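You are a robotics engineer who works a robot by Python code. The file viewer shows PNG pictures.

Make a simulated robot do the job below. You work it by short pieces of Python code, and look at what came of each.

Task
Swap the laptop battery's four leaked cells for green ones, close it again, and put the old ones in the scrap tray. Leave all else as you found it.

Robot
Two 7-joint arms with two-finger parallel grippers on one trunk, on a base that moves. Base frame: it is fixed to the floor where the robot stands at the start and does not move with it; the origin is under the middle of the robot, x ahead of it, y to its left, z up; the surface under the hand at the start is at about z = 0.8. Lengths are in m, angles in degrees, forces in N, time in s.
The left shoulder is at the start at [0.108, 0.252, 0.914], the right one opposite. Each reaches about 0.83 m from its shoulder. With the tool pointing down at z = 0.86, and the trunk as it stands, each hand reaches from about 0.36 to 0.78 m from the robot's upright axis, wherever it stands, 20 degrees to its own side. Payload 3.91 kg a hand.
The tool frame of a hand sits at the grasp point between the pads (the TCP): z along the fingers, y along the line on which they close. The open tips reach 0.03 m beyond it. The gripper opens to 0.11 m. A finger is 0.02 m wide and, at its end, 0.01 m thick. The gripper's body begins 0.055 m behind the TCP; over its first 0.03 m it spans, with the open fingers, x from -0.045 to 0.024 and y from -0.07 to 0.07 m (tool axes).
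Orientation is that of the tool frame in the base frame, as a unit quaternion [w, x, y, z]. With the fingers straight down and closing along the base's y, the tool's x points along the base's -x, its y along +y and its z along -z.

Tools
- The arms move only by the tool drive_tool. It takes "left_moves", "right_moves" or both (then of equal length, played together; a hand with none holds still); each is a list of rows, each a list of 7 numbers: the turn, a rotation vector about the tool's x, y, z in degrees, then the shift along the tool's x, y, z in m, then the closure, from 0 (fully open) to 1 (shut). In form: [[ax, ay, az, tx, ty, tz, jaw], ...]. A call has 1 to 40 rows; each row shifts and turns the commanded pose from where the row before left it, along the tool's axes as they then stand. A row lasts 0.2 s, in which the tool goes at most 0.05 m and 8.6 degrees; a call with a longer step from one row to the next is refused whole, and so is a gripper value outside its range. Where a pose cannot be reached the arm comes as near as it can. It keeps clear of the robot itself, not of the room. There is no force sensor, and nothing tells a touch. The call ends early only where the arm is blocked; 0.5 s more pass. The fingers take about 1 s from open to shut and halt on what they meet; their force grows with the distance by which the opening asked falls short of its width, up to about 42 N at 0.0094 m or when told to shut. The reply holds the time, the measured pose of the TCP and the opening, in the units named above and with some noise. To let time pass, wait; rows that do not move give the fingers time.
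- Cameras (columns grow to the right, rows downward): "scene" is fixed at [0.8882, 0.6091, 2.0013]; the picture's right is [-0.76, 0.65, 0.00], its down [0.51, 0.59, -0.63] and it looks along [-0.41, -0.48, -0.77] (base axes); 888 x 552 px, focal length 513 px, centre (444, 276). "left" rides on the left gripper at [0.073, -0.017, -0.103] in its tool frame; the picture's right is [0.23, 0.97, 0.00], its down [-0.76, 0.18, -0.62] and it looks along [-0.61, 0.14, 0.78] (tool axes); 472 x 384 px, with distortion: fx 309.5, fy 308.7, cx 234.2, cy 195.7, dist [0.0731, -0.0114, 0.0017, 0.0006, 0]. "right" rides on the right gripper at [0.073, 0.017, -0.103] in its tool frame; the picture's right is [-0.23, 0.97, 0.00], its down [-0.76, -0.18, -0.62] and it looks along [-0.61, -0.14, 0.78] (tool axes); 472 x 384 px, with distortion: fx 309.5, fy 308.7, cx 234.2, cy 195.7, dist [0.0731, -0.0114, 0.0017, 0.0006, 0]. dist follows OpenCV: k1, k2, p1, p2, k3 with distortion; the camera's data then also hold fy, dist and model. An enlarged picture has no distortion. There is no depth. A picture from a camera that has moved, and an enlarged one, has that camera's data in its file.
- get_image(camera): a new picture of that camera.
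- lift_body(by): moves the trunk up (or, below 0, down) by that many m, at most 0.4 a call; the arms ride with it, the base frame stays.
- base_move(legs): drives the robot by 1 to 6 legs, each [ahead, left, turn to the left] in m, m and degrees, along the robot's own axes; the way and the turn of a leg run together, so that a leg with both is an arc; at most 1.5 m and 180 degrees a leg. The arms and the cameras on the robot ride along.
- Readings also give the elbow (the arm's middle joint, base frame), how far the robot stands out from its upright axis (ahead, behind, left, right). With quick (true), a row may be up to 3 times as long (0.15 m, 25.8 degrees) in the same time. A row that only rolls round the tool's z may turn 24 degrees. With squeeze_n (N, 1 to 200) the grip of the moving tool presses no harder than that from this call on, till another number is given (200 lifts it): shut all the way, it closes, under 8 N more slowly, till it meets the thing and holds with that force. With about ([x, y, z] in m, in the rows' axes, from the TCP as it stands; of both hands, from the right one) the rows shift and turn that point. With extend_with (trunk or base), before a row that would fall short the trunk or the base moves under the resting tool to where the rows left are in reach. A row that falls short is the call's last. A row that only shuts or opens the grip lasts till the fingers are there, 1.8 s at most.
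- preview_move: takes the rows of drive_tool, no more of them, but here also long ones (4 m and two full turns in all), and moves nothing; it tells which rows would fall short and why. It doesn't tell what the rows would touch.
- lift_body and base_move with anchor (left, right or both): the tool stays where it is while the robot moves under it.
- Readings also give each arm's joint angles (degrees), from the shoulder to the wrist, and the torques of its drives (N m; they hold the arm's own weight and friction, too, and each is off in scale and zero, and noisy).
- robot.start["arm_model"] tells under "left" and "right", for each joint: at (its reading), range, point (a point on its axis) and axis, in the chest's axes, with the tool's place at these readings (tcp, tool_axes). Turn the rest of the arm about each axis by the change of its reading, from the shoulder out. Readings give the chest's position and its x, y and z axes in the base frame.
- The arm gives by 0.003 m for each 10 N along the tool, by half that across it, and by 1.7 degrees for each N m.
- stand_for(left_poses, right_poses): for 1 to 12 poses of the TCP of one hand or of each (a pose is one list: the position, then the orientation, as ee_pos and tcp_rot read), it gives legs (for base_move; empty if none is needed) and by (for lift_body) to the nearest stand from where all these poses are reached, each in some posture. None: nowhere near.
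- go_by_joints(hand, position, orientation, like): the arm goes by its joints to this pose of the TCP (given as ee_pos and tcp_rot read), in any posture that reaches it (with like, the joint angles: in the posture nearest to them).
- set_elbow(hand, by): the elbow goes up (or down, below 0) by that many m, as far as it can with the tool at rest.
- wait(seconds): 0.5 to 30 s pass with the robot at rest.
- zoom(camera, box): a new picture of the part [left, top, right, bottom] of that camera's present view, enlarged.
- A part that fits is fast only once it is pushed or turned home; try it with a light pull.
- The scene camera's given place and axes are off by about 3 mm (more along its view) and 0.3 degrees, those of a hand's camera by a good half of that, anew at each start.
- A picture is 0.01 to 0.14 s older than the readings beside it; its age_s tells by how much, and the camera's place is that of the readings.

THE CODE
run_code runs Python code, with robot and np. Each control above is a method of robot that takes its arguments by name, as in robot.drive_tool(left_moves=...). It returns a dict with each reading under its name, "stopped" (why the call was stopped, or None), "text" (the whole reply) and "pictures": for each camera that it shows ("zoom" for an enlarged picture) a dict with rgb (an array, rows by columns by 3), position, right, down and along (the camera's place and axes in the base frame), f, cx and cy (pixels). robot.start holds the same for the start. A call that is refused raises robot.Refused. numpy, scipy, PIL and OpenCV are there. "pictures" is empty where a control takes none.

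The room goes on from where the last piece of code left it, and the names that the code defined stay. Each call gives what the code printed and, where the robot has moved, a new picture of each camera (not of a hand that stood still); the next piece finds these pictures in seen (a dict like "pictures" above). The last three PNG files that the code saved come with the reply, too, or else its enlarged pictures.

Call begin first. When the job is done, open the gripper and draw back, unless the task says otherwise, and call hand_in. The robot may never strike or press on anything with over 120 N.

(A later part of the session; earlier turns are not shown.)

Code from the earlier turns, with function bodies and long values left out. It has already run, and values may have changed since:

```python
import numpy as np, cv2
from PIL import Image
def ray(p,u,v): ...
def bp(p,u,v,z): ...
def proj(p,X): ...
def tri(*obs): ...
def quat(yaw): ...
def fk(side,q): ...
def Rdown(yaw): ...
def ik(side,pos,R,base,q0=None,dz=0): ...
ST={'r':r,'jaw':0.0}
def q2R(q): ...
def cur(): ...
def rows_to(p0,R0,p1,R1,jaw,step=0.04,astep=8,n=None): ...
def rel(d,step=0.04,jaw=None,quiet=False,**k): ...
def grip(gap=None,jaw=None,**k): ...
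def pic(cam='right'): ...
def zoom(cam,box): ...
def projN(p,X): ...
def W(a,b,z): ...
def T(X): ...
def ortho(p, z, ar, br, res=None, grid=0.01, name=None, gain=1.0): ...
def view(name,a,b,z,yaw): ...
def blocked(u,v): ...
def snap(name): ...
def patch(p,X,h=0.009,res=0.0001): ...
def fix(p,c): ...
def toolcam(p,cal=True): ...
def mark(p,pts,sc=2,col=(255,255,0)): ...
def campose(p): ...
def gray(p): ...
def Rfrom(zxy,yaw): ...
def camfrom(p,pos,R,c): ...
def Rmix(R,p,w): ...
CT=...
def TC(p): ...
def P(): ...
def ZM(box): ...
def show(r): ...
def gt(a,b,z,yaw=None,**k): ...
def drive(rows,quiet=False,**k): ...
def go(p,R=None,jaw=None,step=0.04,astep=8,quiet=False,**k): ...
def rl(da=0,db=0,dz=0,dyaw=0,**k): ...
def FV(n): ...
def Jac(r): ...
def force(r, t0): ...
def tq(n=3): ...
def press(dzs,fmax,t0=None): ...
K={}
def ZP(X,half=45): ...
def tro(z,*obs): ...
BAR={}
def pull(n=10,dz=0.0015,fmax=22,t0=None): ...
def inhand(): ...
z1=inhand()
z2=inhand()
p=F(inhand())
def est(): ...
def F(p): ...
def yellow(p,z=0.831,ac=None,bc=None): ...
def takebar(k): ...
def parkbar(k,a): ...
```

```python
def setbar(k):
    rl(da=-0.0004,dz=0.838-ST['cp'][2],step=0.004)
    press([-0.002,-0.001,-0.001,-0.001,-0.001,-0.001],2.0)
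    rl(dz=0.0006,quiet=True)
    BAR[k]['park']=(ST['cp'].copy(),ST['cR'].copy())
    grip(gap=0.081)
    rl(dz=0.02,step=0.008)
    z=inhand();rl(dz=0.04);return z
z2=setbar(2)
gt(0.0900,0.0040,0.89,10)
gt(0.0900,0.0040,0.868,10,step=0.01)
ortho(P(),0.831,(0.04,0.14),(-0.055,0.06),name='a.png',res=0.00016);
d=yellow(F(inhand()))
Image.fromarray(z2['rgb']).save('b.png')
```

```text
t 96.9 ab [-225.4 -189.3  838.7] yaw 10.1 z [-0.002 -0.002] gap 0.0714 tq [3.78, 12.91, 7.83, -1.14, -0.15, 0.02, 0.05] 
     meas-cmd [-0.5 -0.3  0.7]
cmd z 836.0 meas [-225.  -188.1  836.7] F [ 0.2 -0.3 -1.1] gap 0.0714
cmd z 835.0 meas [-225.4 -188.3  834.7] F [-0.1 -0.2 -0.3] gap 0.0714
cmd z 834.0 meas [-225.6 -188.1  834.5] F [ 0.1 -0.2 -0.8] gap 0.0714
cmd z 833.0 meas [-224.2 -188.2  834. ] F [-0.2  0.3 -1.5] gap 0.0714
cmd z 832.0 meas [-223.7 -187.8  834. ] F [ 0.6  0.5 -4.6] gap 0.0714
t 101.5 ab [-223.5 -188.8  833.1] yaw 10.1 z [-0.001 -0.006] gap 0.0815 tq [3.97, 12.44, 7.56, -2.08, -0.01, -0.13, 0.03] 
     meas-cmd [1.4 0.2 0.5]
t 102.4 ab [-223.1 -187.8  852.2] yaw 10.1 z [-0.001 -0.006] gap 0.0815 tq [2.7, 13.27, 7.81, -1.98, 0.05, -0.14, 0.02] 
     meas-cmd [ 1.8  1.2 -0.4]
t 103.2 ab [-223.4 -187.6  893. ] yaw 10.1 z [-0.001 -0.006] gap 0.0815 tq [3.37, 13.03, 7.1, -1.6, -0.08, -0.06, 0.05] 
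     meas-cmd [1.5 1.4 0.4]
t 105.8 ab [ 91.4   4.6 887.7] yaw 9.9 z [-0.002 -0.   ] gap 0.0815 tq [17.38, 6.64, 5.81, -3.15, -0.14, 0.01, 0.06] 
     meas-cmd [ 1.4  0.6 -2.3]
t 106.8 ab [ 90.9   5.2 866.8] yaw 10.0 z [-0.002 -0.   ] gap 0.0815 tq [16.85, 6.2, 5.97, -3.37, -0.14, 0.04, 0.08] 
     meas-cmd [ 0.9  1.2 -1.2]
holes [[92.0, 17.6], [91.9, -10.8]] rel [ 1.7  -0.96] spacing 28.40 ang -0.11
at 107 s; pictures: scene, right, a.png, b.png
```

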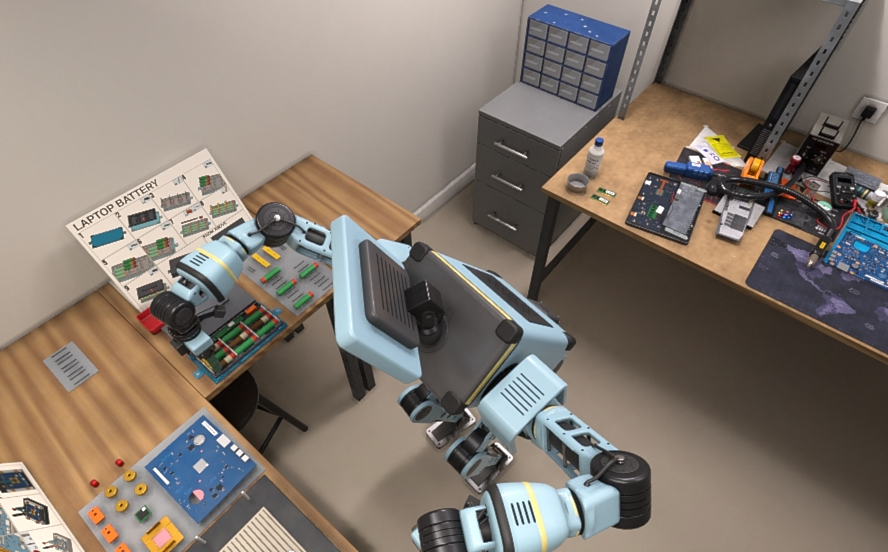

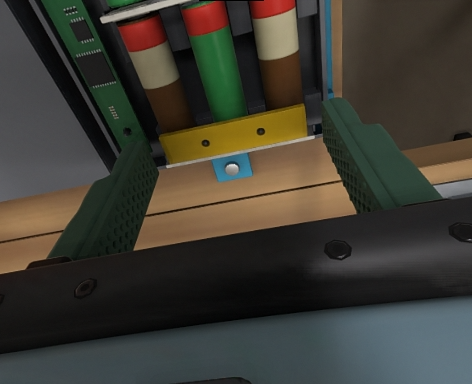

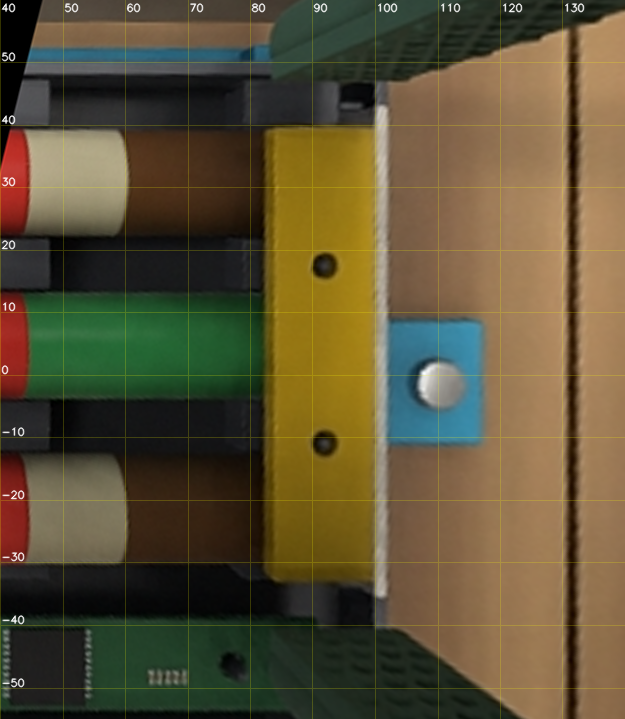

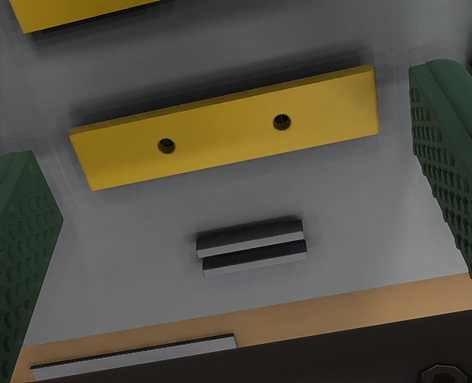

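```python
takebar(3);parkbar(3,-0.1848)
```

```text
holes [[92.0, 17.6], [91.9, -10.8]] rel [ 1.7  -0.96] spacing 28.39 ang -0.11
t 107.5 ab [ 90.3   3.6 860.9] yaw 9.9 z [-0.002 -0.   ] gap 0.0815 tq [16.39, 7.5, 6.39, -3.18, -0.08, -0.03, 0.07] 
     meas-cmd [ 0.9  0.5 -0.1]
cmd z 858.0 meas [ 89.9   4.1 858.1] F [ 0.2 -0.3 -0.4] gap 0.0815
cmd z 856.0 meas [ 89.    2.8 854.9] F [ 0.6 -0.3 -1.5] gap 0.0815
cmd z 854.5 meas [ 89.7   4.3 852. ] F [ 0.6 -0.1 -0.4] gap 0.0815
holes [[91.7, 18.2], [91.6, -10.2]] rel [2.16 0.58] spacing 28.37 ang -0.04
t 110.7 ab [ 90.8   4.7 853.5] yaw 10.2 z [-0.002  0.004] gap 0.0714 tq [16.69, 6.76, 6.22, -3.93, -0.49, 0.07, -0.03] 
     meas-cmd [ 1.4  1.7 -1. ]
[ 1.1369 -2.191  -0.102 ]
cmd z 856.0 meas [ 89.9   5.5 854.4] F [ 1.6 -2.4  0.4] gap 0.0714
cmd z 857.5 meas [ 90.5   4.3 855.7] F [-0.  -0.9  1.2] gap 0.0714
cmd z 859.0 meas [ 90.7   3.1 856.6] F [-0.5 -0.   0.5] gap 0.0714
cmd z 860.5 meas [ 88.8   3.9 856.9] F [-0.1  0.2  0.9] gap 0.0714
cmd z 862.0 meas [ 90.3   3.5 860.6] F [-0.1  0.1  0.1] gap 0.0714
t 114.1 ab [ 90.4   3.5 872.2] yaw 10.1 z [0. 0.] gap 0.0714 tq [17.24, 6.58, 6.25, -3.13, -0.11, -0.09, 0.01] 
     meas-cmd [ 1.   0.4 -1.8]
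t 114.8 ab [ 89.1   3.9 898.1] yaw 10.1 z [-0.002 -0.   ] gap 0.0714 tq [17.32, 7.46, 6.07, -3.08, -0.08, -0.06, 0.1] 
     meas-cmd [-0.3  0.8 -0.9]
t 118.4 ab [-184.2 -187.6  894.5] yaw 10.1 z [-0.002 -0.   ] gap 0.0714 tq [4.82, 13.88, 7.68, -0.65, -0.11, -0.15, 0.1] 
     meas-cmd [ 0.6  1.4 -0.5]
t 119.7 ab [-183.8 -188.2  843.8] yaw 10.1 z [0. 0.] gap 0.0714 tq [4.7, 13.52, 8.13, -1.66, -0.12, -0.08, 0.02] 
     meas-cmd [ 1.   0.8 -1.2]
at 120 s; pictures: scene, right, a.png
```

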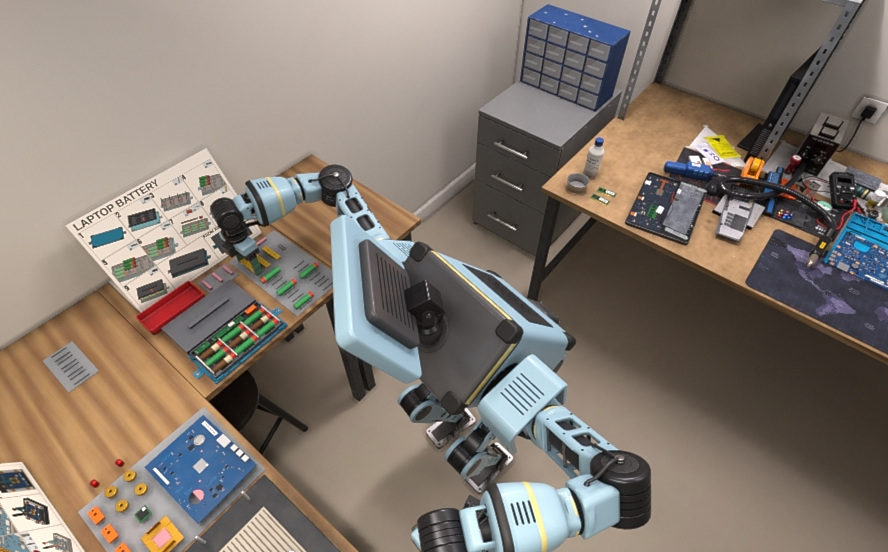

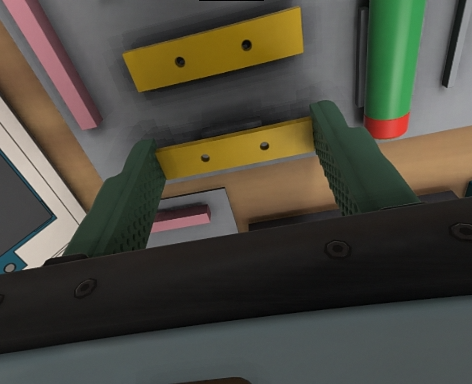

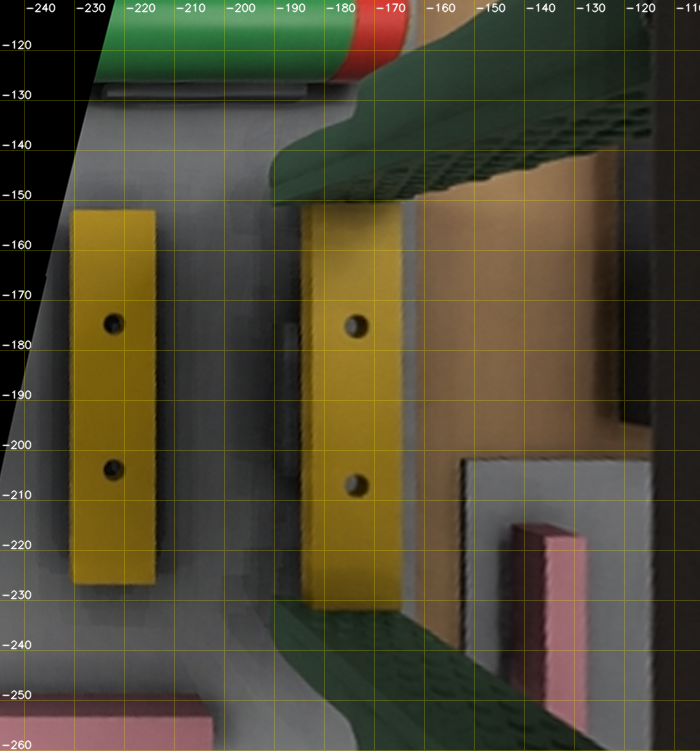

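```python
z3=setbar(3)
gt(-0.003,0.0042,0.89,10)
p=P();ortho(p,0.818,(-0.06,0.11),(-0.06,0.06),name='a.png');K['e']=p
grip(gap=0.0195)
gt(-0.003,0.0042,0.864,10,step=0.01)
p=F(zoom('right',[160,60,320,190]));ortho(p,0.818,(-0.04,0.035),(-0.035,0.045),name='b.png',res=0.0001,grid=0.005);print(p['tcp'])
Image.fromarray(np.hstack([z3['rgb'][:383],p['rgb'][:383]])).save('c.png')
```

```text
t 120.4 ab [-183.  -188.6  837.7] yaw 10.1 z [-0.002 -0.   ] gap 0.0714 tq [5.69, 14.83, 7.64, -1.56, -0.09, 0.04, 0.06] 
     meas-cmd [ 2.2  0.4 -0.3]
cmd z 836.0 meas [-183.9 -188.6  835.2] F [ 0.4 -0.1 -0.2] gap 0.0714
cmd z 835.0 meas [-184.1 -188.5  834.1] F [ 0.2 -0.1 -0.2] gap 0.0714
cmd z 834.0 meas [-184.1 -188.3  833.1] F [ 0.1 -0.  -0.8] gap 0.0714
cmd z 833.0 meas [-184.1 -188.3  833.1] F [-0.2  0.2 -0.4] gap 0.0714
cmd z 832.0 meas [-184.1 -188.3  832.7] F [ 0.1  0.2 -3. ] gap 0.0714
t 124.2 ab [-183.7 -188.7  832. ] yaw 10.1 z [0. 0.] gap 0.0816 tq [4.98, 14.41, 7.27, -1.4, -0.08, 0.03, 0.05] 
     meas-cmd [ 1.5  0.3 -0.6]
t 125.3 ab [-184.5 -187.5  853.1] yaw 10.1 z [-0.     0.002] gap 0.0816 tq [4.87, 14.58, 7.94, -1.57, -0.01, -0.13, 0.07] 
     meas-cmd [0.7 1.5 0.5]
t 126.0 ab [-185.  -187.9  892.2] yaw 10.1 z [-0.002 -0.   ] gap 0.0816 tq [5.04, 14.42, 7.44, -1.35, -0.08, -0.04, 0.07] 
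     meas-cmd [ 0.2  1.1 -0.4]
t 128.0 ab [ -1.3   6.1 888.1] yaw 10.1 z [-0.002 -0.   ] gap 0.0816 tq [13.2, 9.53, 6.37, -3.29, -0.09, 0.05, -0.02] 
     meas-cmd [ 1.7  1.9 -1.9]
t 130.4 ab [ -1.3   5.5 889.5] yaw 10.1 z [-0.002 -0.   ] gap 0.0221 tq [12.96, 9.99, 6.81, -3.36, -0.08, -0.09, 0.05] 
     meas-cmd [ 1.7  1.3 -0.5]
t 131.4 ab [ -2.2   4.9 863.2] yaw 10.1 z [-0.     0.002] gap 0.0193 tq [12.51, 9.79, 6.58, -3.14, -0.17, -0.04, 0.12] 
     meas-cmd [ 0.8  0.7 -0.8]
[-0.0028  0.0044  0.864 ]
at 131 s; pictures: scene, right, a.png, b.png, c.png
```

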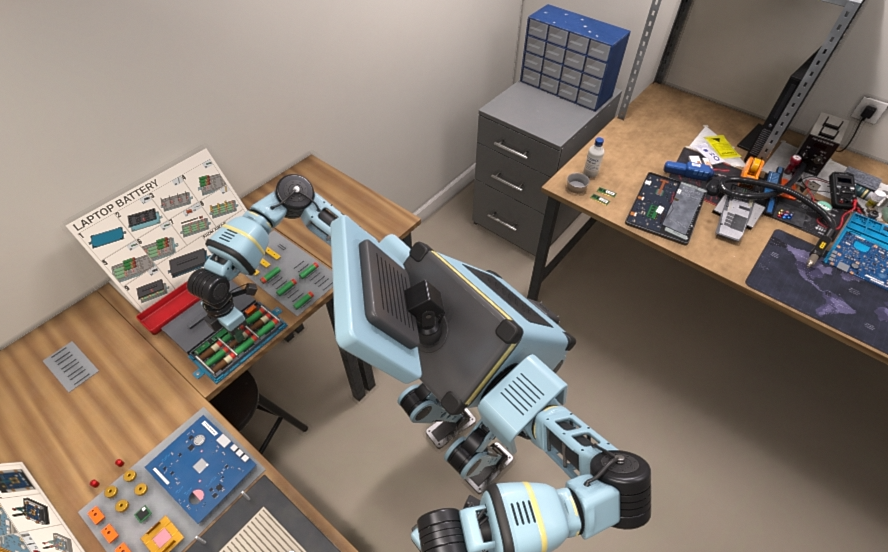

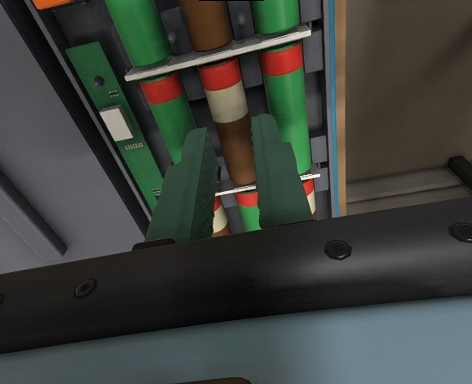

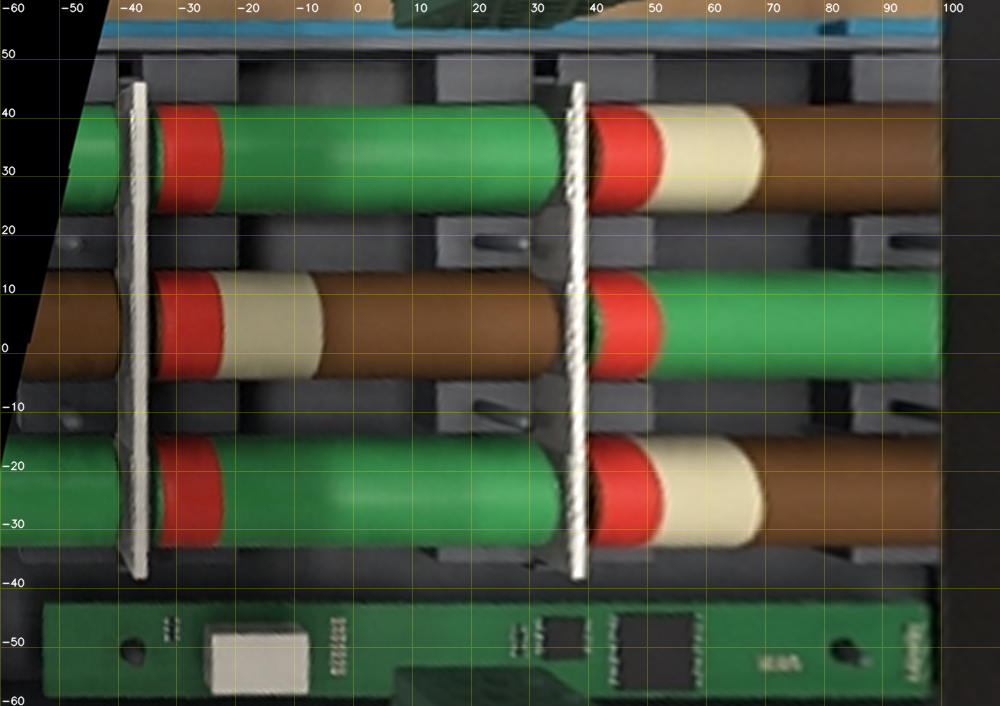

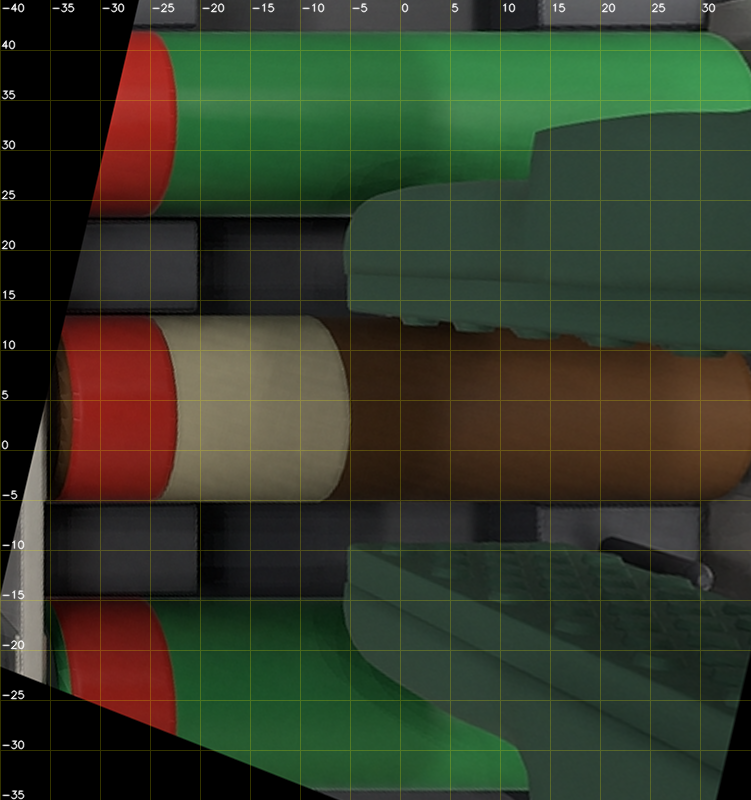

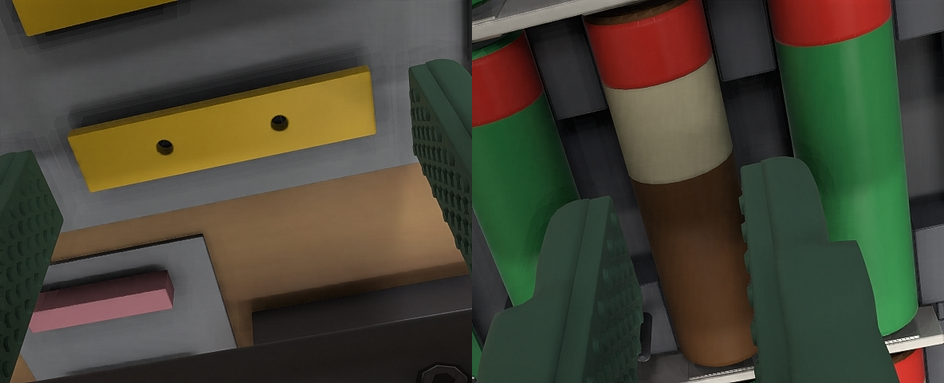

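```python
def cellview(name=None,z=0.818):
    p=F(zoom('right',[160,60,320,190]));t=p['tcp']
    im=ortho(p,z,(t[0]-0.037,t[0]+0.038),(t[1]-0.035,t[1]+0.035),res=0.00012,grid=0.005)
    cv2.drawMarker(im,(int(0.037/0.00012),int(0.035/0.00012)),(0,255,255),0,30,1)
    if name: Image.fromarray(im).save(name)
    print('tcp',np.round(t*1000,1));return p,im
rl(db=-0.0002,dz=-0.007,step=0.004)
p,im1=cellview()
t0=press([-0.003,-0.002,-0.0015,-0.001,-0.001,-0.001,-0.001],4)
p,im2=cellview()
Image.fromarray(np.hstack([im1,im2])).save('a.png')
```

```text
t 132.1 ab [ -1.5   4.4 856.5] yaw 10.1 z [-0.     0.002] gap 0.0193 tq [13.03, 9.23, 6.37, -3.02, -0.1, -0.01, 0.1] 
     meas-cmd [ 1.5  0.4 -0.5]
tcp [ -2.5   4.1 857.1]
cmd z 854.0 meas [ -2.5   5.1 853.8] F [-0.3  0.2 -0.3] gap 0.0192
cmd z 852.0 meas [ -2.5   5.1 853.8] F [ 0.9  0.3 -5.5] gap 0.0192
tcp [ -2.8   4.3 852.7]
at 134 s; pictures: scene, right, a.png
```

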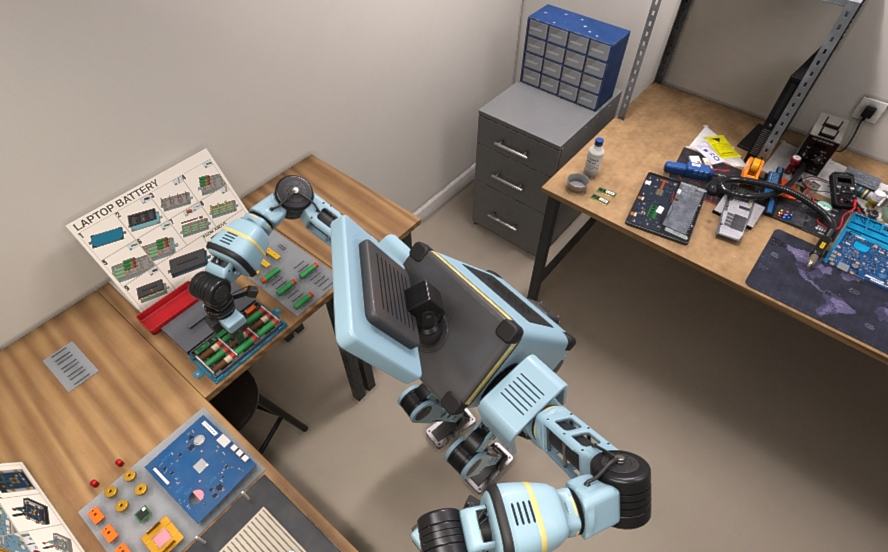

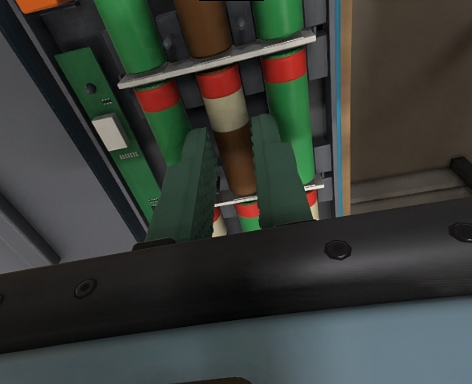

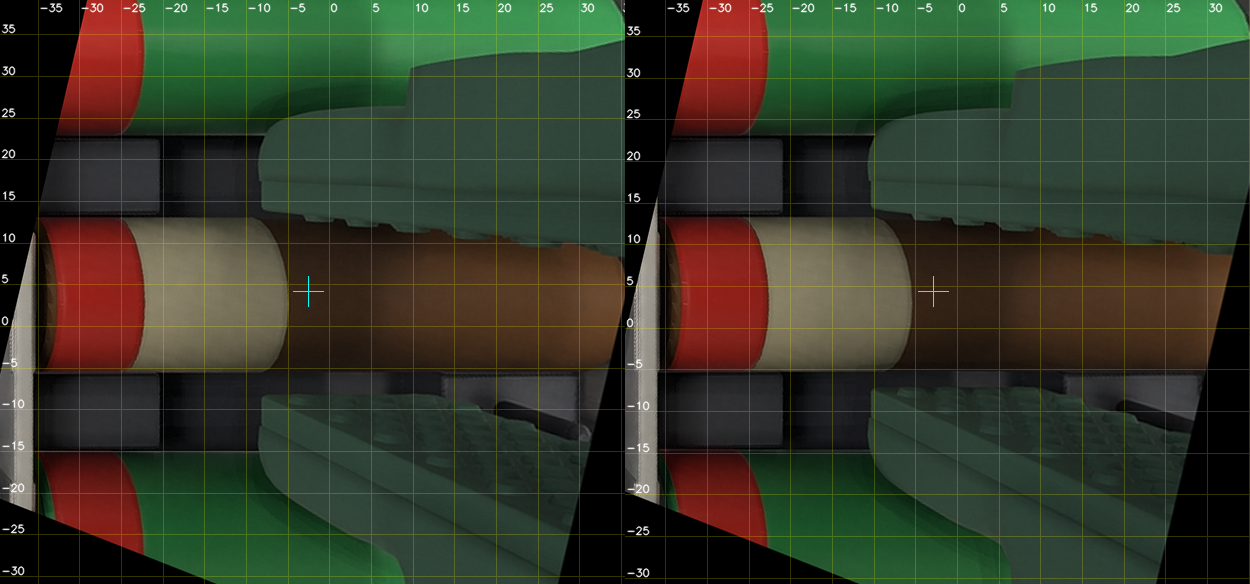

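```python
def probe(z0,step=0.0007,fmax=3,n=16):
    rl(dz=z0-ST['cp'][2],step=0.004,quiet=True)
    t0=tq();L=[]
    for i in range(n):
        r=rl(dz=-step,quiet=True);f=force(r,t0);L.append((ST['cp'][2],cur()[0][2],f))
        if f[2]<-fmax: break
    print('gap',r['right_finger_gap'],' '.join('%.1f/%.1f:%.1f'%(a*1000,b*1000,f[2]) for a,b,f in L),'F',np.round(f,1),'contact ~%.1f'%(ST['cp'][2]*1000-f[2]*0.4))
    return t0
def setgap(g):
    grip(gap=g,quiet=True,squeeze_n=200);drive([[0,0,0,0,0,0,ST['jaw']]]*2,quiet=True);print('gap',ST['r']['right_finger_gap'])
rl(dz=0.012,quiet=True);setgap(0.001)
probe(0.860)
rl(dz=0.008,quiet=True);setgap(0.0172)
probe(0.855)
p,im1=cellview('a.png')
```

```text
gap 0.0
gap 0.0 859.3/858.5:0.1 858.6/857.5:-0.0 857.9/857.5:-2.4 857.2/857.3:-4.8 F [ 1.   0.7 -4.8] contact ~859.1
gap 0.0168
gap 0.0174 854.3/852.8:-1.5 853.6/852.7:0.0 852.9/851.7:-1.2 852.2/851.4:-2.2 851.5/851.4:-2.8 850.8/850.4:-4.2 F [ 0.2  0.7 -4.2] contact ~852.5
tcp [ -2.8   3.9 850.9]
at 144 s; pictures: scene, a.png
```

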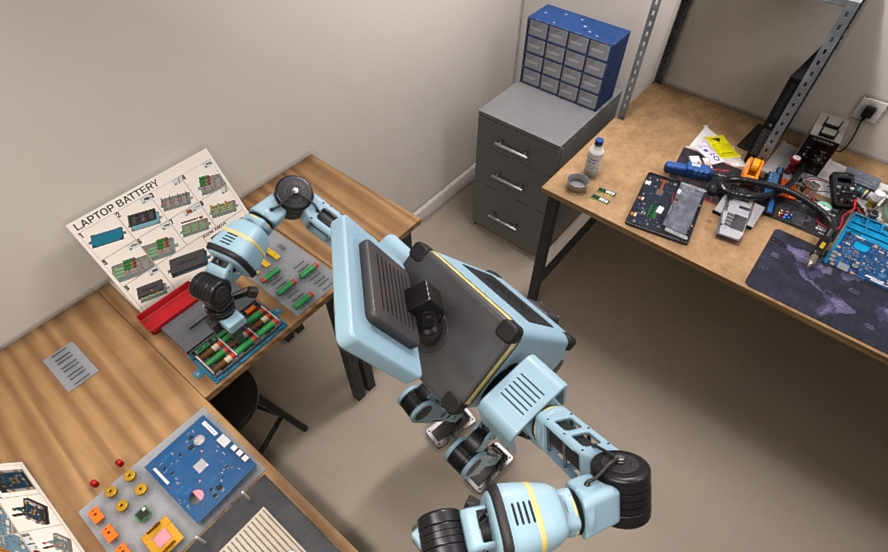

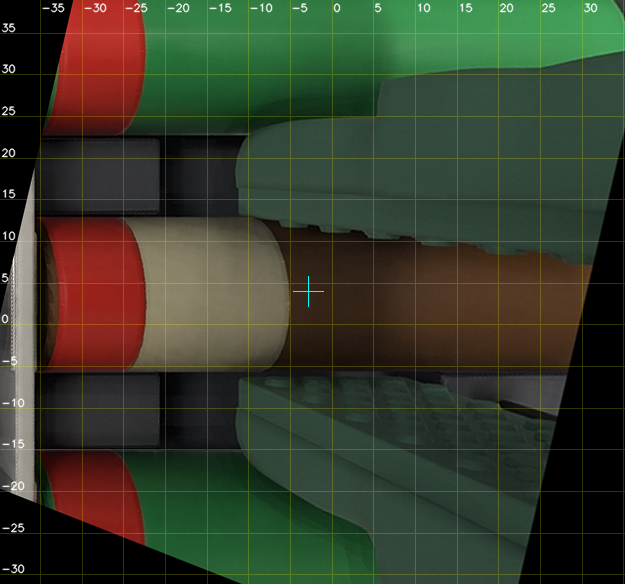

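```python
t0=np.array([12.9,9.7,6.5,-3.15,-0.1,-0.02,0.08])
print(force(ST['r'],t0))
press([-0.0007,-0.0007,-0.0007],8,t0=t0)
grip(jaw=1.0,squeeze_n=25);print(force(ST['r'],t0))
C0img=zoom('right',[160,60,320,190])
print(pull(n=10,dz=0.0012,fmax=15,t0=t0))
z=zoom('right',[160,60,320,190])
```

```text
[ 0.0444  0.8574 -4.0465]
cmd z 850.1 meas [ -2.2   3.7 850.1] F [ 0.6  0.6 -5.5] gap 0.0177
cmd z 849.4 meas [ -2.2   3.7 849.9] F [ 0.2  1.  -4.9] gap 0.0176
cmd z 848.7 meas [ -2.7   5.5 849.7] F [ 1.   0.9 -7.9] gap 0.0176
t 145.8 ab [ -2.6   5.5 849.5] yaw 10.1 z [-0.     0.002] gap 0.0166 tq [9.8, 9.83, 5.02, -2.11, 0.16, 0.05, 0.03] 
     meas-cmd [0.4 1.5 0.8]
[ 0.1196  1.4267 -6.3919]
cmd z 849.9 meas [ -2.6   5.5 849.5] F [-0.2  0.5 -1.6] gap 0.0166
cmd z 851.1 meas [ -2.6   5.5 849.5] F [-0.9  0.4  0.6] gap 0.0166
cmd z 852.3 meas [ -2.6   5.5 849.5] F [-1.4  0.1  3.6] gap 0.0166
cmd z 853.5 meas [ -2.6   5.4 849.5] F [-1.  -0.4  5.5] gap 0.0166
cmd z 854.7 meas [ -3.    5.2 853.1] F [-0.6  0.1  1.7] gap 0.0166
cmd z 855.9 meas [ -2.1   4.8 854.6] F [-0.5  0.3  1.1] gap 0.0166
True
at 148 s; pictures: scene, right, 355_zoom.png, 362_zoom.png
```

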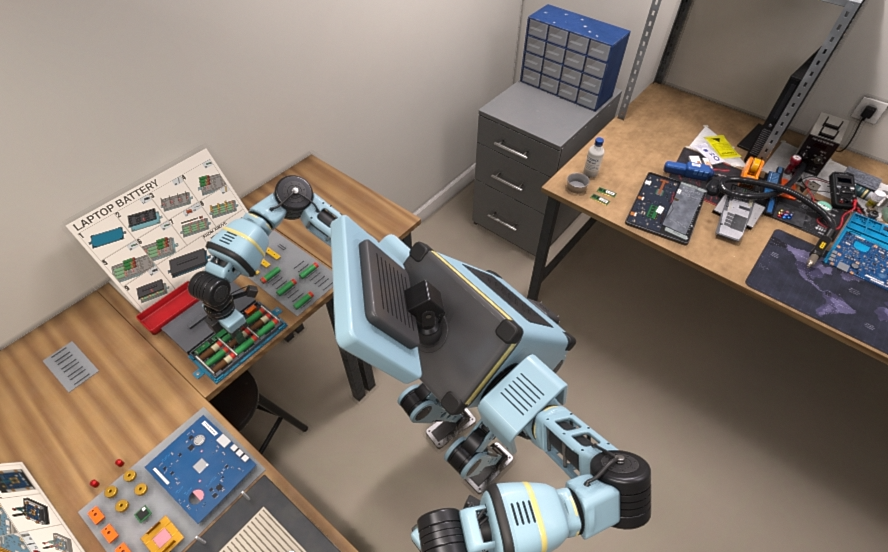

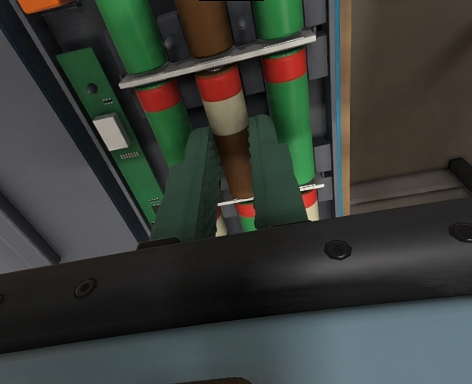

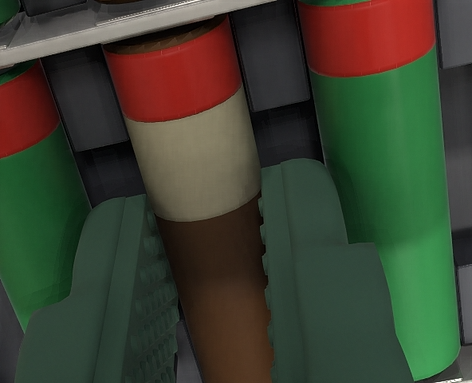

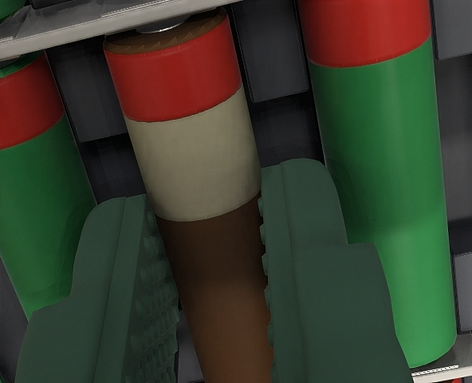

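```python
rl(dz=0.02,step=0.006)
HOLE={2:(ST['cp'].copy(),P())}
Z1=zoom('scene',[185,295,295,385])
rl(dz=0.02,step=0.015)
gt(0.010,-0.238,0.895,10,step=0.025)
p=P();ortho(p,0.827,(-0.05,0.15),(-0.30,-0.18),name='a.png');
print(ST['r']['right_joint angles'])
for tgt in [(0.088,-0.25,0.845),(0.088,-0.225,0.845),(0.088,-0.25,0.895)]:
    print(robot.preview_move(right_moves=rows_to(ST['cp'],ST['cR'],W(*tgt),Rdown(10),1.0))['text'])
```

```text
t 149.6 ab [ -2.6   5.9 874.6] yaw 10.1 z [-0.003  0.006] gap 0.0166 tq [13.0, 10.95, 6.79, -3.45, -0.03, -0.1, 0.03] 
     meas-cmd [ 0.4  1.9 -1.3]
t 150.4 ab [ -2.1   3.8 895.2] yaw 10.1 z [-0.003  0.006] gap 0.0166 tq [12.74, 10.85, 6.65, -3.74, 0.02, -0.07, 0.02] 
     meas-cmd [ 0.9 -0.2 -0.7]
t 152.9 ab [  11.1 -237.4  893.2] yaw 10.2 z [-0.005  0.006] gap 0.0163 tq [16.63, 9.38, 2.72, -3.5, -0.13, 0.05, 0.02] 
     meas-cmd [ 1.1  0.6 -1.8]
[-12.1, 132.0, 29.4, 31.7, 128.3, -96.1, -37.8]
right hand would fall short: row 1, 2, 3 (row 1: the arm is stretched; short by 0.003 m and 0.0 degrees; no clear posture reaches the last pose from here; it does with the base 0.071 m ahead and -0.071 to the left; it does with the tool turned by [-17.0, -25.0, 0.0] degrees about the base axes; with extend_with the robot looks for a place from which the rows are in reach)
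right hand would fall short: row 2, 3 (row 2: the arm is stretched; short by 0.015 m and 0.0 degrees; no clear posture reaches the last pose from here; it does with the base 0.1 m ahead and 0.0 to the left; it does with the tool turned by [-30.0, -5.0, 0.0] degrees about the base axes; with extend_with the robot looks for a place from which the rows are in reach)
right hand would fall short: row 1, 2 (row 1: the arm is stretched; short by 0.021 m and 0.0 degrees; no clear posture reaches the last pose from here; it does with the base 0.071 m ahead and -0.071 to the left; it does with the tool turned by [-17.0, -25.0, 0.0] degrees about the base axes; with extend_with the robot looks for a place from which the rows are in reach)
at 153 s; pictures: scene, right, a.png
```

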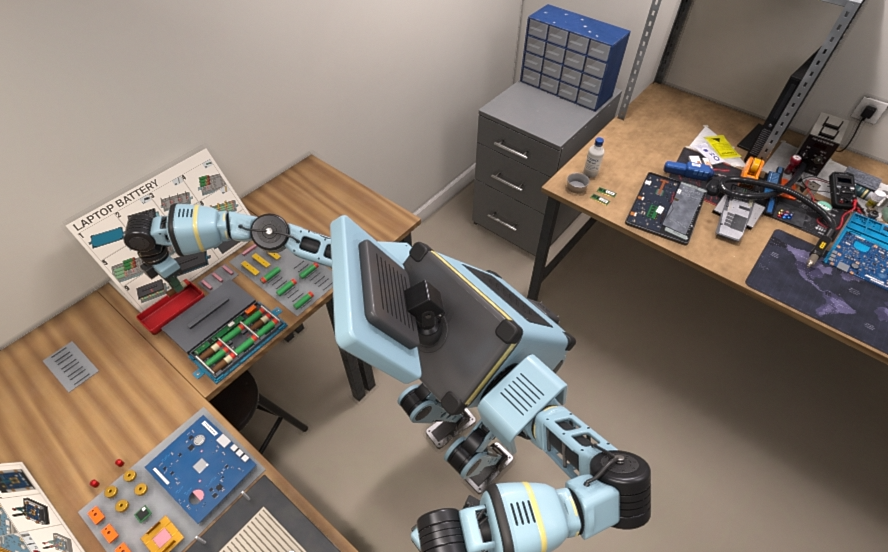

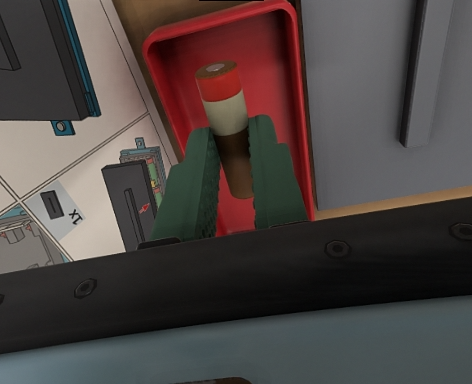

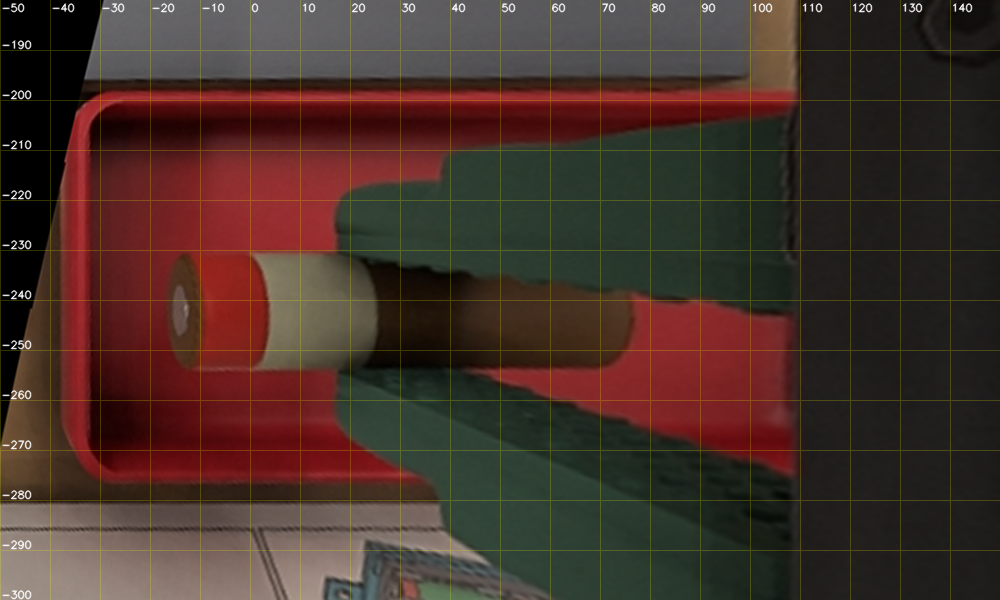

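```python
gt(0.006,-0.2475,0.87,10,step=0.012)
gt(0.006,-0.2475,0.851,10,step=0.008)
t0=press([-0.002,-0.0015,-0.0015,-0.001,-0.001,-0.001,-0.001,-0.001],1.8)
z=pic()
```

```text
t 154.0 ab [   7.5 -245.6  868.1] yaw 10.1 z [-0.007  0.005] gap 0.0163 tq [16.6, 9.55, 3.36, -3.26, -0.07, -0.12, 0.07] 
     meas-cmd [ 1.5  1.9 -1.9]
t 154.9 ab [   7.4 -247.3  849.9] yaw 10.1 z [-0.005  0.006] gap 0.0163 tq [16.44, 9.7, 3.9, -3.39, -0.15, 0.0, 0.07] 
     meas-cmd [ 1.4  0.2 -1.1]
cmd z 849.0 meas [   7.5 -247.3  848. ] F [ 0.5  0.3 -1.3] gap 0.0163
cmd z 847.5 meas [   7.3 -246.2  846.8] F [ 0.3 -0.1 -1. ] gap 0.0163
cmd z 846.0 meas [   7.7 -246.8  844.1] F [ 0.3 -0.  -1.3] gap 0.0163
cmd z 845.0 meas [   7.6 -246.3  844.7] F [ 0.3 -0.1 -0.5] gap 0.0163
cmd z 844.0 meas [   7.6 -246.3  844.5] F [ 0.8 -0.3 -3. ] gap 0.0163
at 158 s; pictures: scene, right
```

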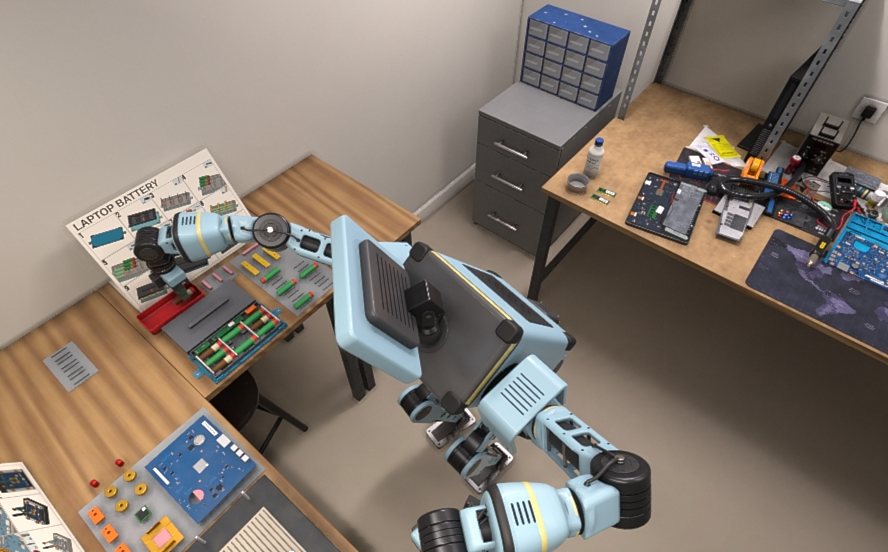

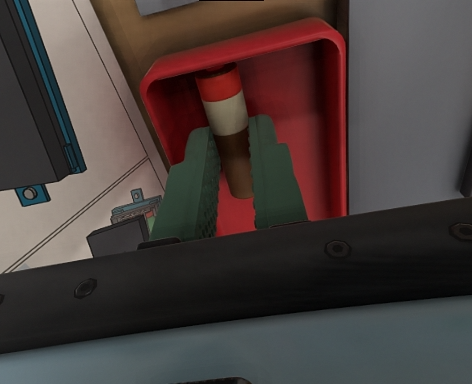

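```python
rl(dz=0.0007,quiet=True)
grip(gap=0.0195)
rl(dz=0.012,step=0.005)
rl(dz=0.035,step=0.02)
TR=P();ortho(TR,0.812,(-0.05,0.15),(-0.30,-0.18),name='b.png',res=0.0003);
gt(-0.074,0.0040,0.89,10)
setgap(0.0180)
gt(-0.074,0.0040,0.866,10,step=0.01)
gt(-0.074,0.0040,0.859,10,step=0.004)
p,im=cellview('a.png')
Image.fromarray(Z1['rgb']).save('c.png')
```

```text
t 159.0 ab [   6.6 -247.1  844.4] yaw 10.1 z [-0.006  0.001] gap 0.0195 tq [15.35, 10.54, 3.91, -3.83, -0.02, -0.16, 0.0] 
     meas-cmd [ 0.6  0.4 -0.3]
t 160.2 ab [   6.2 -246.6  856.5] yaw 10.1 z [-0.006  0.001] gap 0.0195 tq [16.53, 10.96, 3.93, -3.65, -0.08, -0.15, -0.01] 
     meas-cmd [ 0.2  0.9 -0.2]
t 160.9 ab [   6.  -245.6  890.6] yaw 10.1 z [-0.006  0.001] gap 0.0195 tq [16.35, 9.55, 2.95, -3.04, -0.11, -0.09, 0.0] 
     meas-cmd [ 0.   1.9 -1.1]
t 162.9 ab [-72.4   4.6 890.3] yaw 10.1 z [-0.002 -0.002] gap 0.0195 tq [9.33, 11.66, 7.06, -3.13, 0.01, -0.1, 0.03] 
     meas-cmd [1.6 0.6 0.3]
gap 0.0179
t 164.9 ab [-72.6   4.2 866.5] yaw 10.1 z [-0.004 -0.002] gap 0.0179 tq [9.21, 12.68, 7.07, -2.42, -0.09, -0.02, 0.08] 
     meas-cmd [1.4 0.2 0.5]
t 165.5 ab [-72.6   4.7 859. ] yaw 10.1 z [-0.004 -0.002] gap 0.0179 tq [9.61, 11.84, 6.79, -2.17, -0.08, -0.02, 0.08] 
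     meas-cmd [ 1.4  0.7 -0. ]
tcp [-73.6   4.2 859.2]
at 166 s; pictures: scene, right, b.png, a.png, c.png
```

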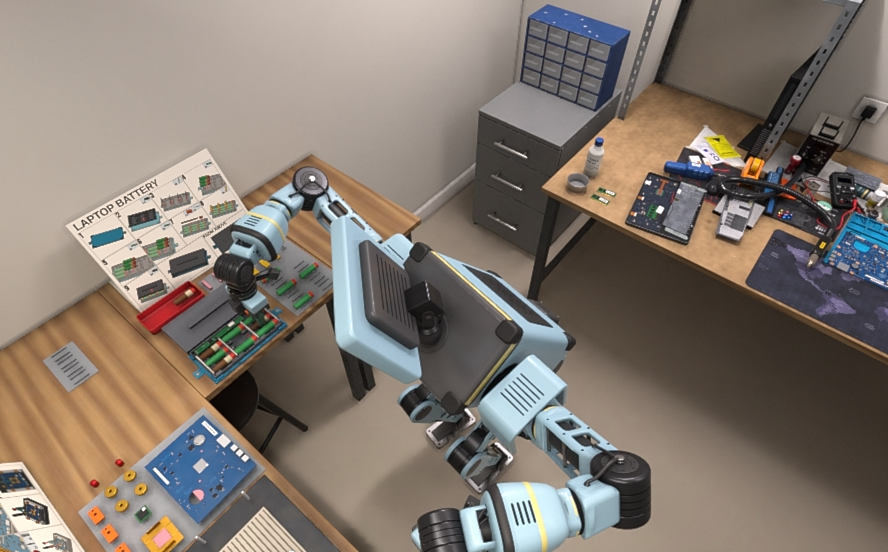

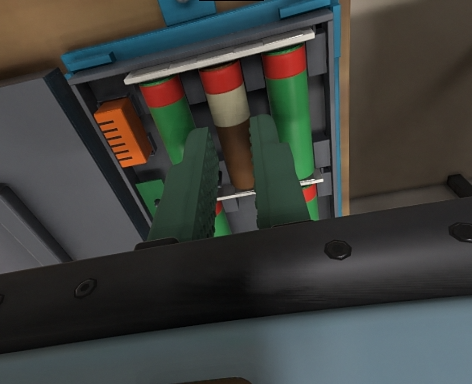

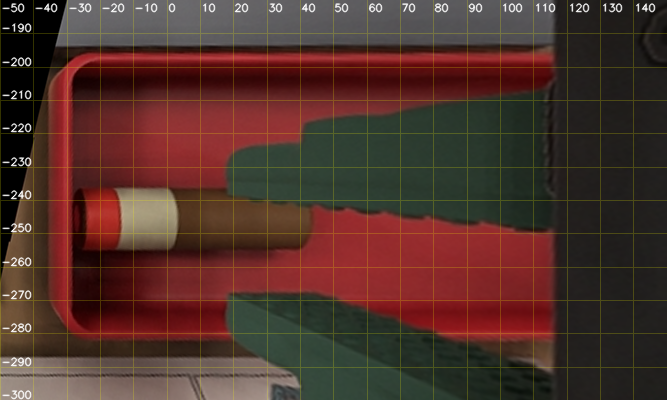

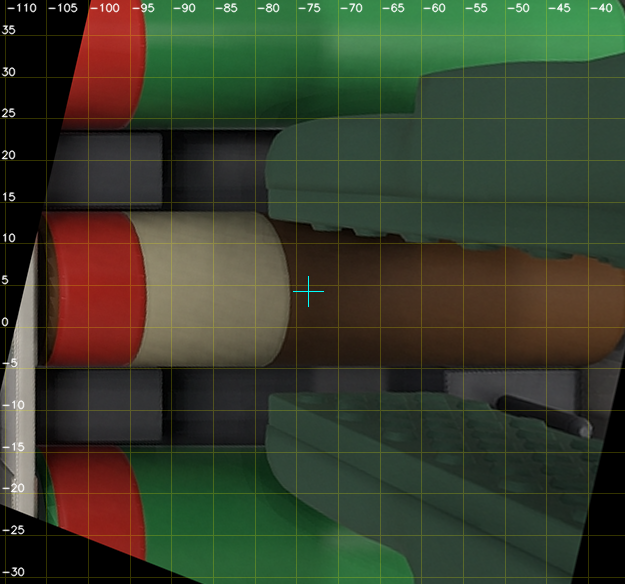

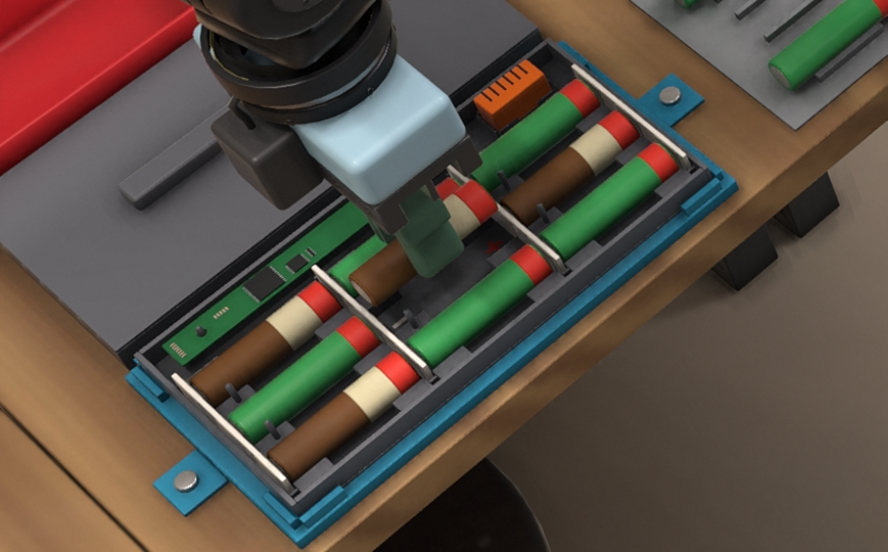

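```python
def takecell(db=0,da=0,fmax=6.5):
    rl(da=da,db=db,dz=0.856-ST['cp'][2],quiet=True,step=0.004)
    t0=press([-0.002,-0.001,-0.001,-0.001,-0.0007,-0.0007,-0.0007,-0.0007,-0.0007],fmax)
    p,im=cellview()
    if ST['cp'][2]>0.8505: print('too high');return False,im
    grip(jaw=1.0,squeeze_n=25);print(force(ST['r'],t0))
    z0=zoom('right',[160,60,320,190])
    ok=pull(n=10,dz=0.0012,fmax=15,t0=t0)
    z1=zoom('right',[160,60,320,190])
    Image.fromarray(np.hstack([z0['rgb'],z1['rgb']])).save('b.png')
    return ok,im
ok,im=takecell(db=0.0003);Image.fromarray(im).save('a.png');print(ok)
```

```text
cmd z 854.0 meas [-72.3   4.3 852.9] F [ 0.2  0.1 -0.6] gap 0.0177
cmd z 853.0 meas [-72.5   5.1 852.3] F [ 0.4  0.5 -0.8] gap 0.0178
cmd z 852.0 meas [-73.    4.8 851.9] F [-1.  -1.4 -0.9] gap 0.0176
cmd z 851.0 meas [-72.3   4.8 851.8] F [ 0.  -0.3 -0.9] gap 0.0177
cmd z 850.3 meas [-72.2   4.9 851.6] F [ 0.5 -0.3 -2.9] gap 0.0176
cmd z 849.6 meas [-72.2   4.9 851.3] F [ 0.8  0.2 -6.4] gap 0.0176
cmd z 848.9 meas [-71.5   4.5 850.4] F [ 0.4  0.1 -5.5] gap 0.0177
cmd z 848.2 meas [-71.5   4.5 850.3] F [ 1.2  0.4 -7.9] gap 0.0177
tcp [-71.5   4.5 850.3]
t 170.6 ab [-71.4   4.5 850.1] yaw 10.1 z [-0.004 -0.002] gap 0.0165 tq [8.7, 11.01, 5.49, -1.67, -0.15, 0.06, 0.09] 
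     meas-cmd [2.6 0.2 1.9]
[ 0.6287 -0.1441 -4.8641]
cmd z 849.4 meas [-71.4   4.5 850.1] F [-0.5  0.6 -1.6] gap 0.0165
cmd z 850.6 meas [-71.4   4.5 850.1] F [-0.8  0.3  0.4] gap 0.0165
cmd z 851.8 meas [-71.4   4.5 850.1] F [-1.4  0.6  3. ] gap 0.0165
cmd z 853.0 meas [-72.3   5.5 854.2] F [-0.5  0.6  1. ] gap 0.0165
cmd z 854.2 meas [-72.3   5.3 854.7] F [-0.3  0.3  0.9] gap 0.0165
True
at 173 s; pictures: scene, right, b.png, a.png
```

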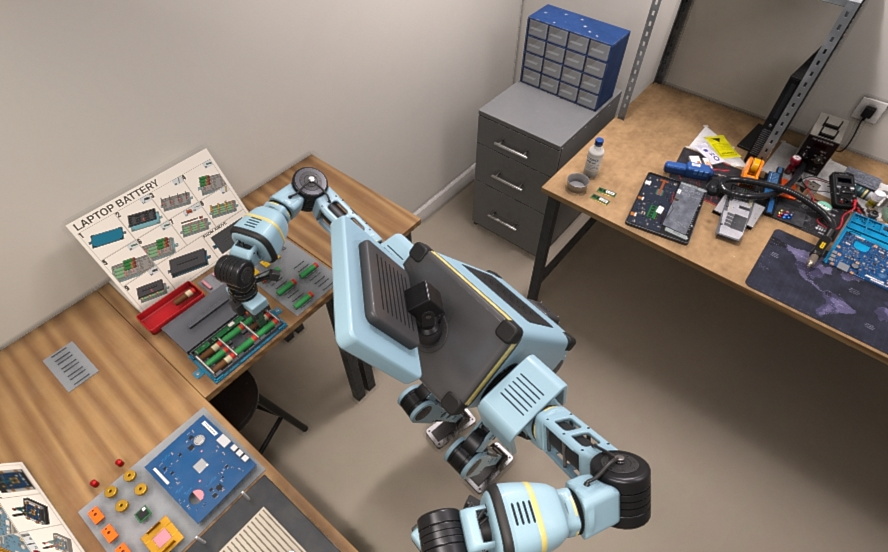

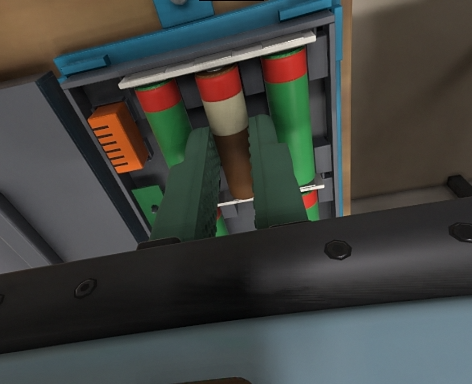

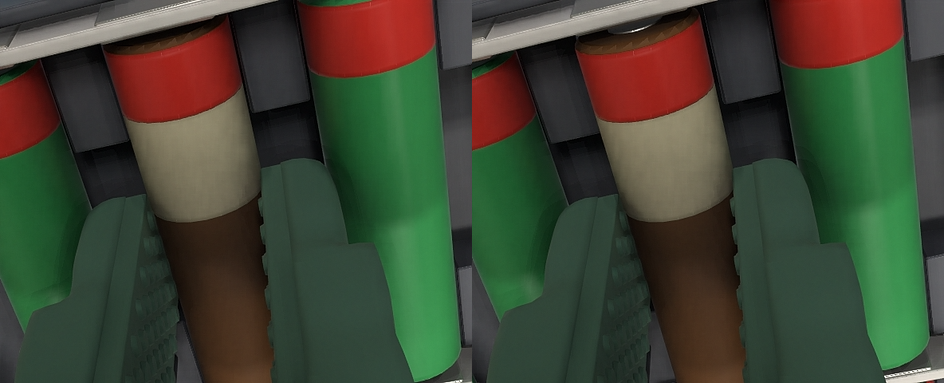

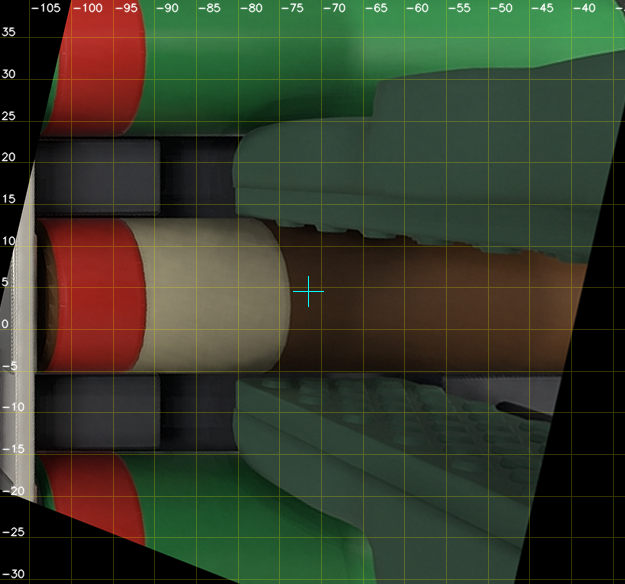

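```python
rl(dz=0.02,step=0.006)
HOLE[1]=(ST['cp'].copy(),P())
rl(dz=0.02,step=0.015)
gt(0.005,-0.232,0.885,10,step=0.025)
def rebase(r):
    ST['r']=r;show(r);print(r['robot x, y, heading'],r['right_joint angles'],r['stands out']);ST['cp'],ST['cR']=cur()
r=robot.base_move(legs=[[0.09,-0.02,0]]);rebase(r)
p=P();ortho(p,0.827,(-0.0,0.2),(-0.32,-0.18),name='a.png');
```

```text
t 173.9 ab [-72.2   4.7 873.2] yaw 10.1 z [-0.004 -0.   ] gap 0.0165 tq [9.17, 12.83, 6.92, -2.9, -0.01, -0.11, 0.01] 
     meas-cmd [ 1.8  0.4 -1. ]
t 174.7 ab [-73.9   5.  894.7] yaw 10.1 z [-0.004 -0.   ] gap 0.0165 tq [9.83, 12.76, 7.0, -3.25, 0.02, -0.14, 0.07] 
     meas-cmd [0.1 0.7 0.5]
t 177.1 ab [   6.  -228.9  885.4] yaw 10.1 z [-0.004 -0.   ] gap 0.0165 tq [16.06, 10.67, 3.9, -3.4, -0.12, -0.02, 0.08] 
     meas-cmd [1.  3.1 0.4]
t 178.5 ab [  92.6 -266.3  884.1] yaw 10.1 z [-0.004 -0.   ] gap 0.0165 tq [15.77, 11.92, 4.3, -3.74, 0.04, -0.16, 0.0] 
[0.3976, 0.0772, -0.1] [-7.1, 129.2, 27.3, 41.3, 126.4, -92.9, -33.2] [0.611, 0.324, 0.582, 0.703]
at 178 s; pictures: scene, right, left, a.png
```

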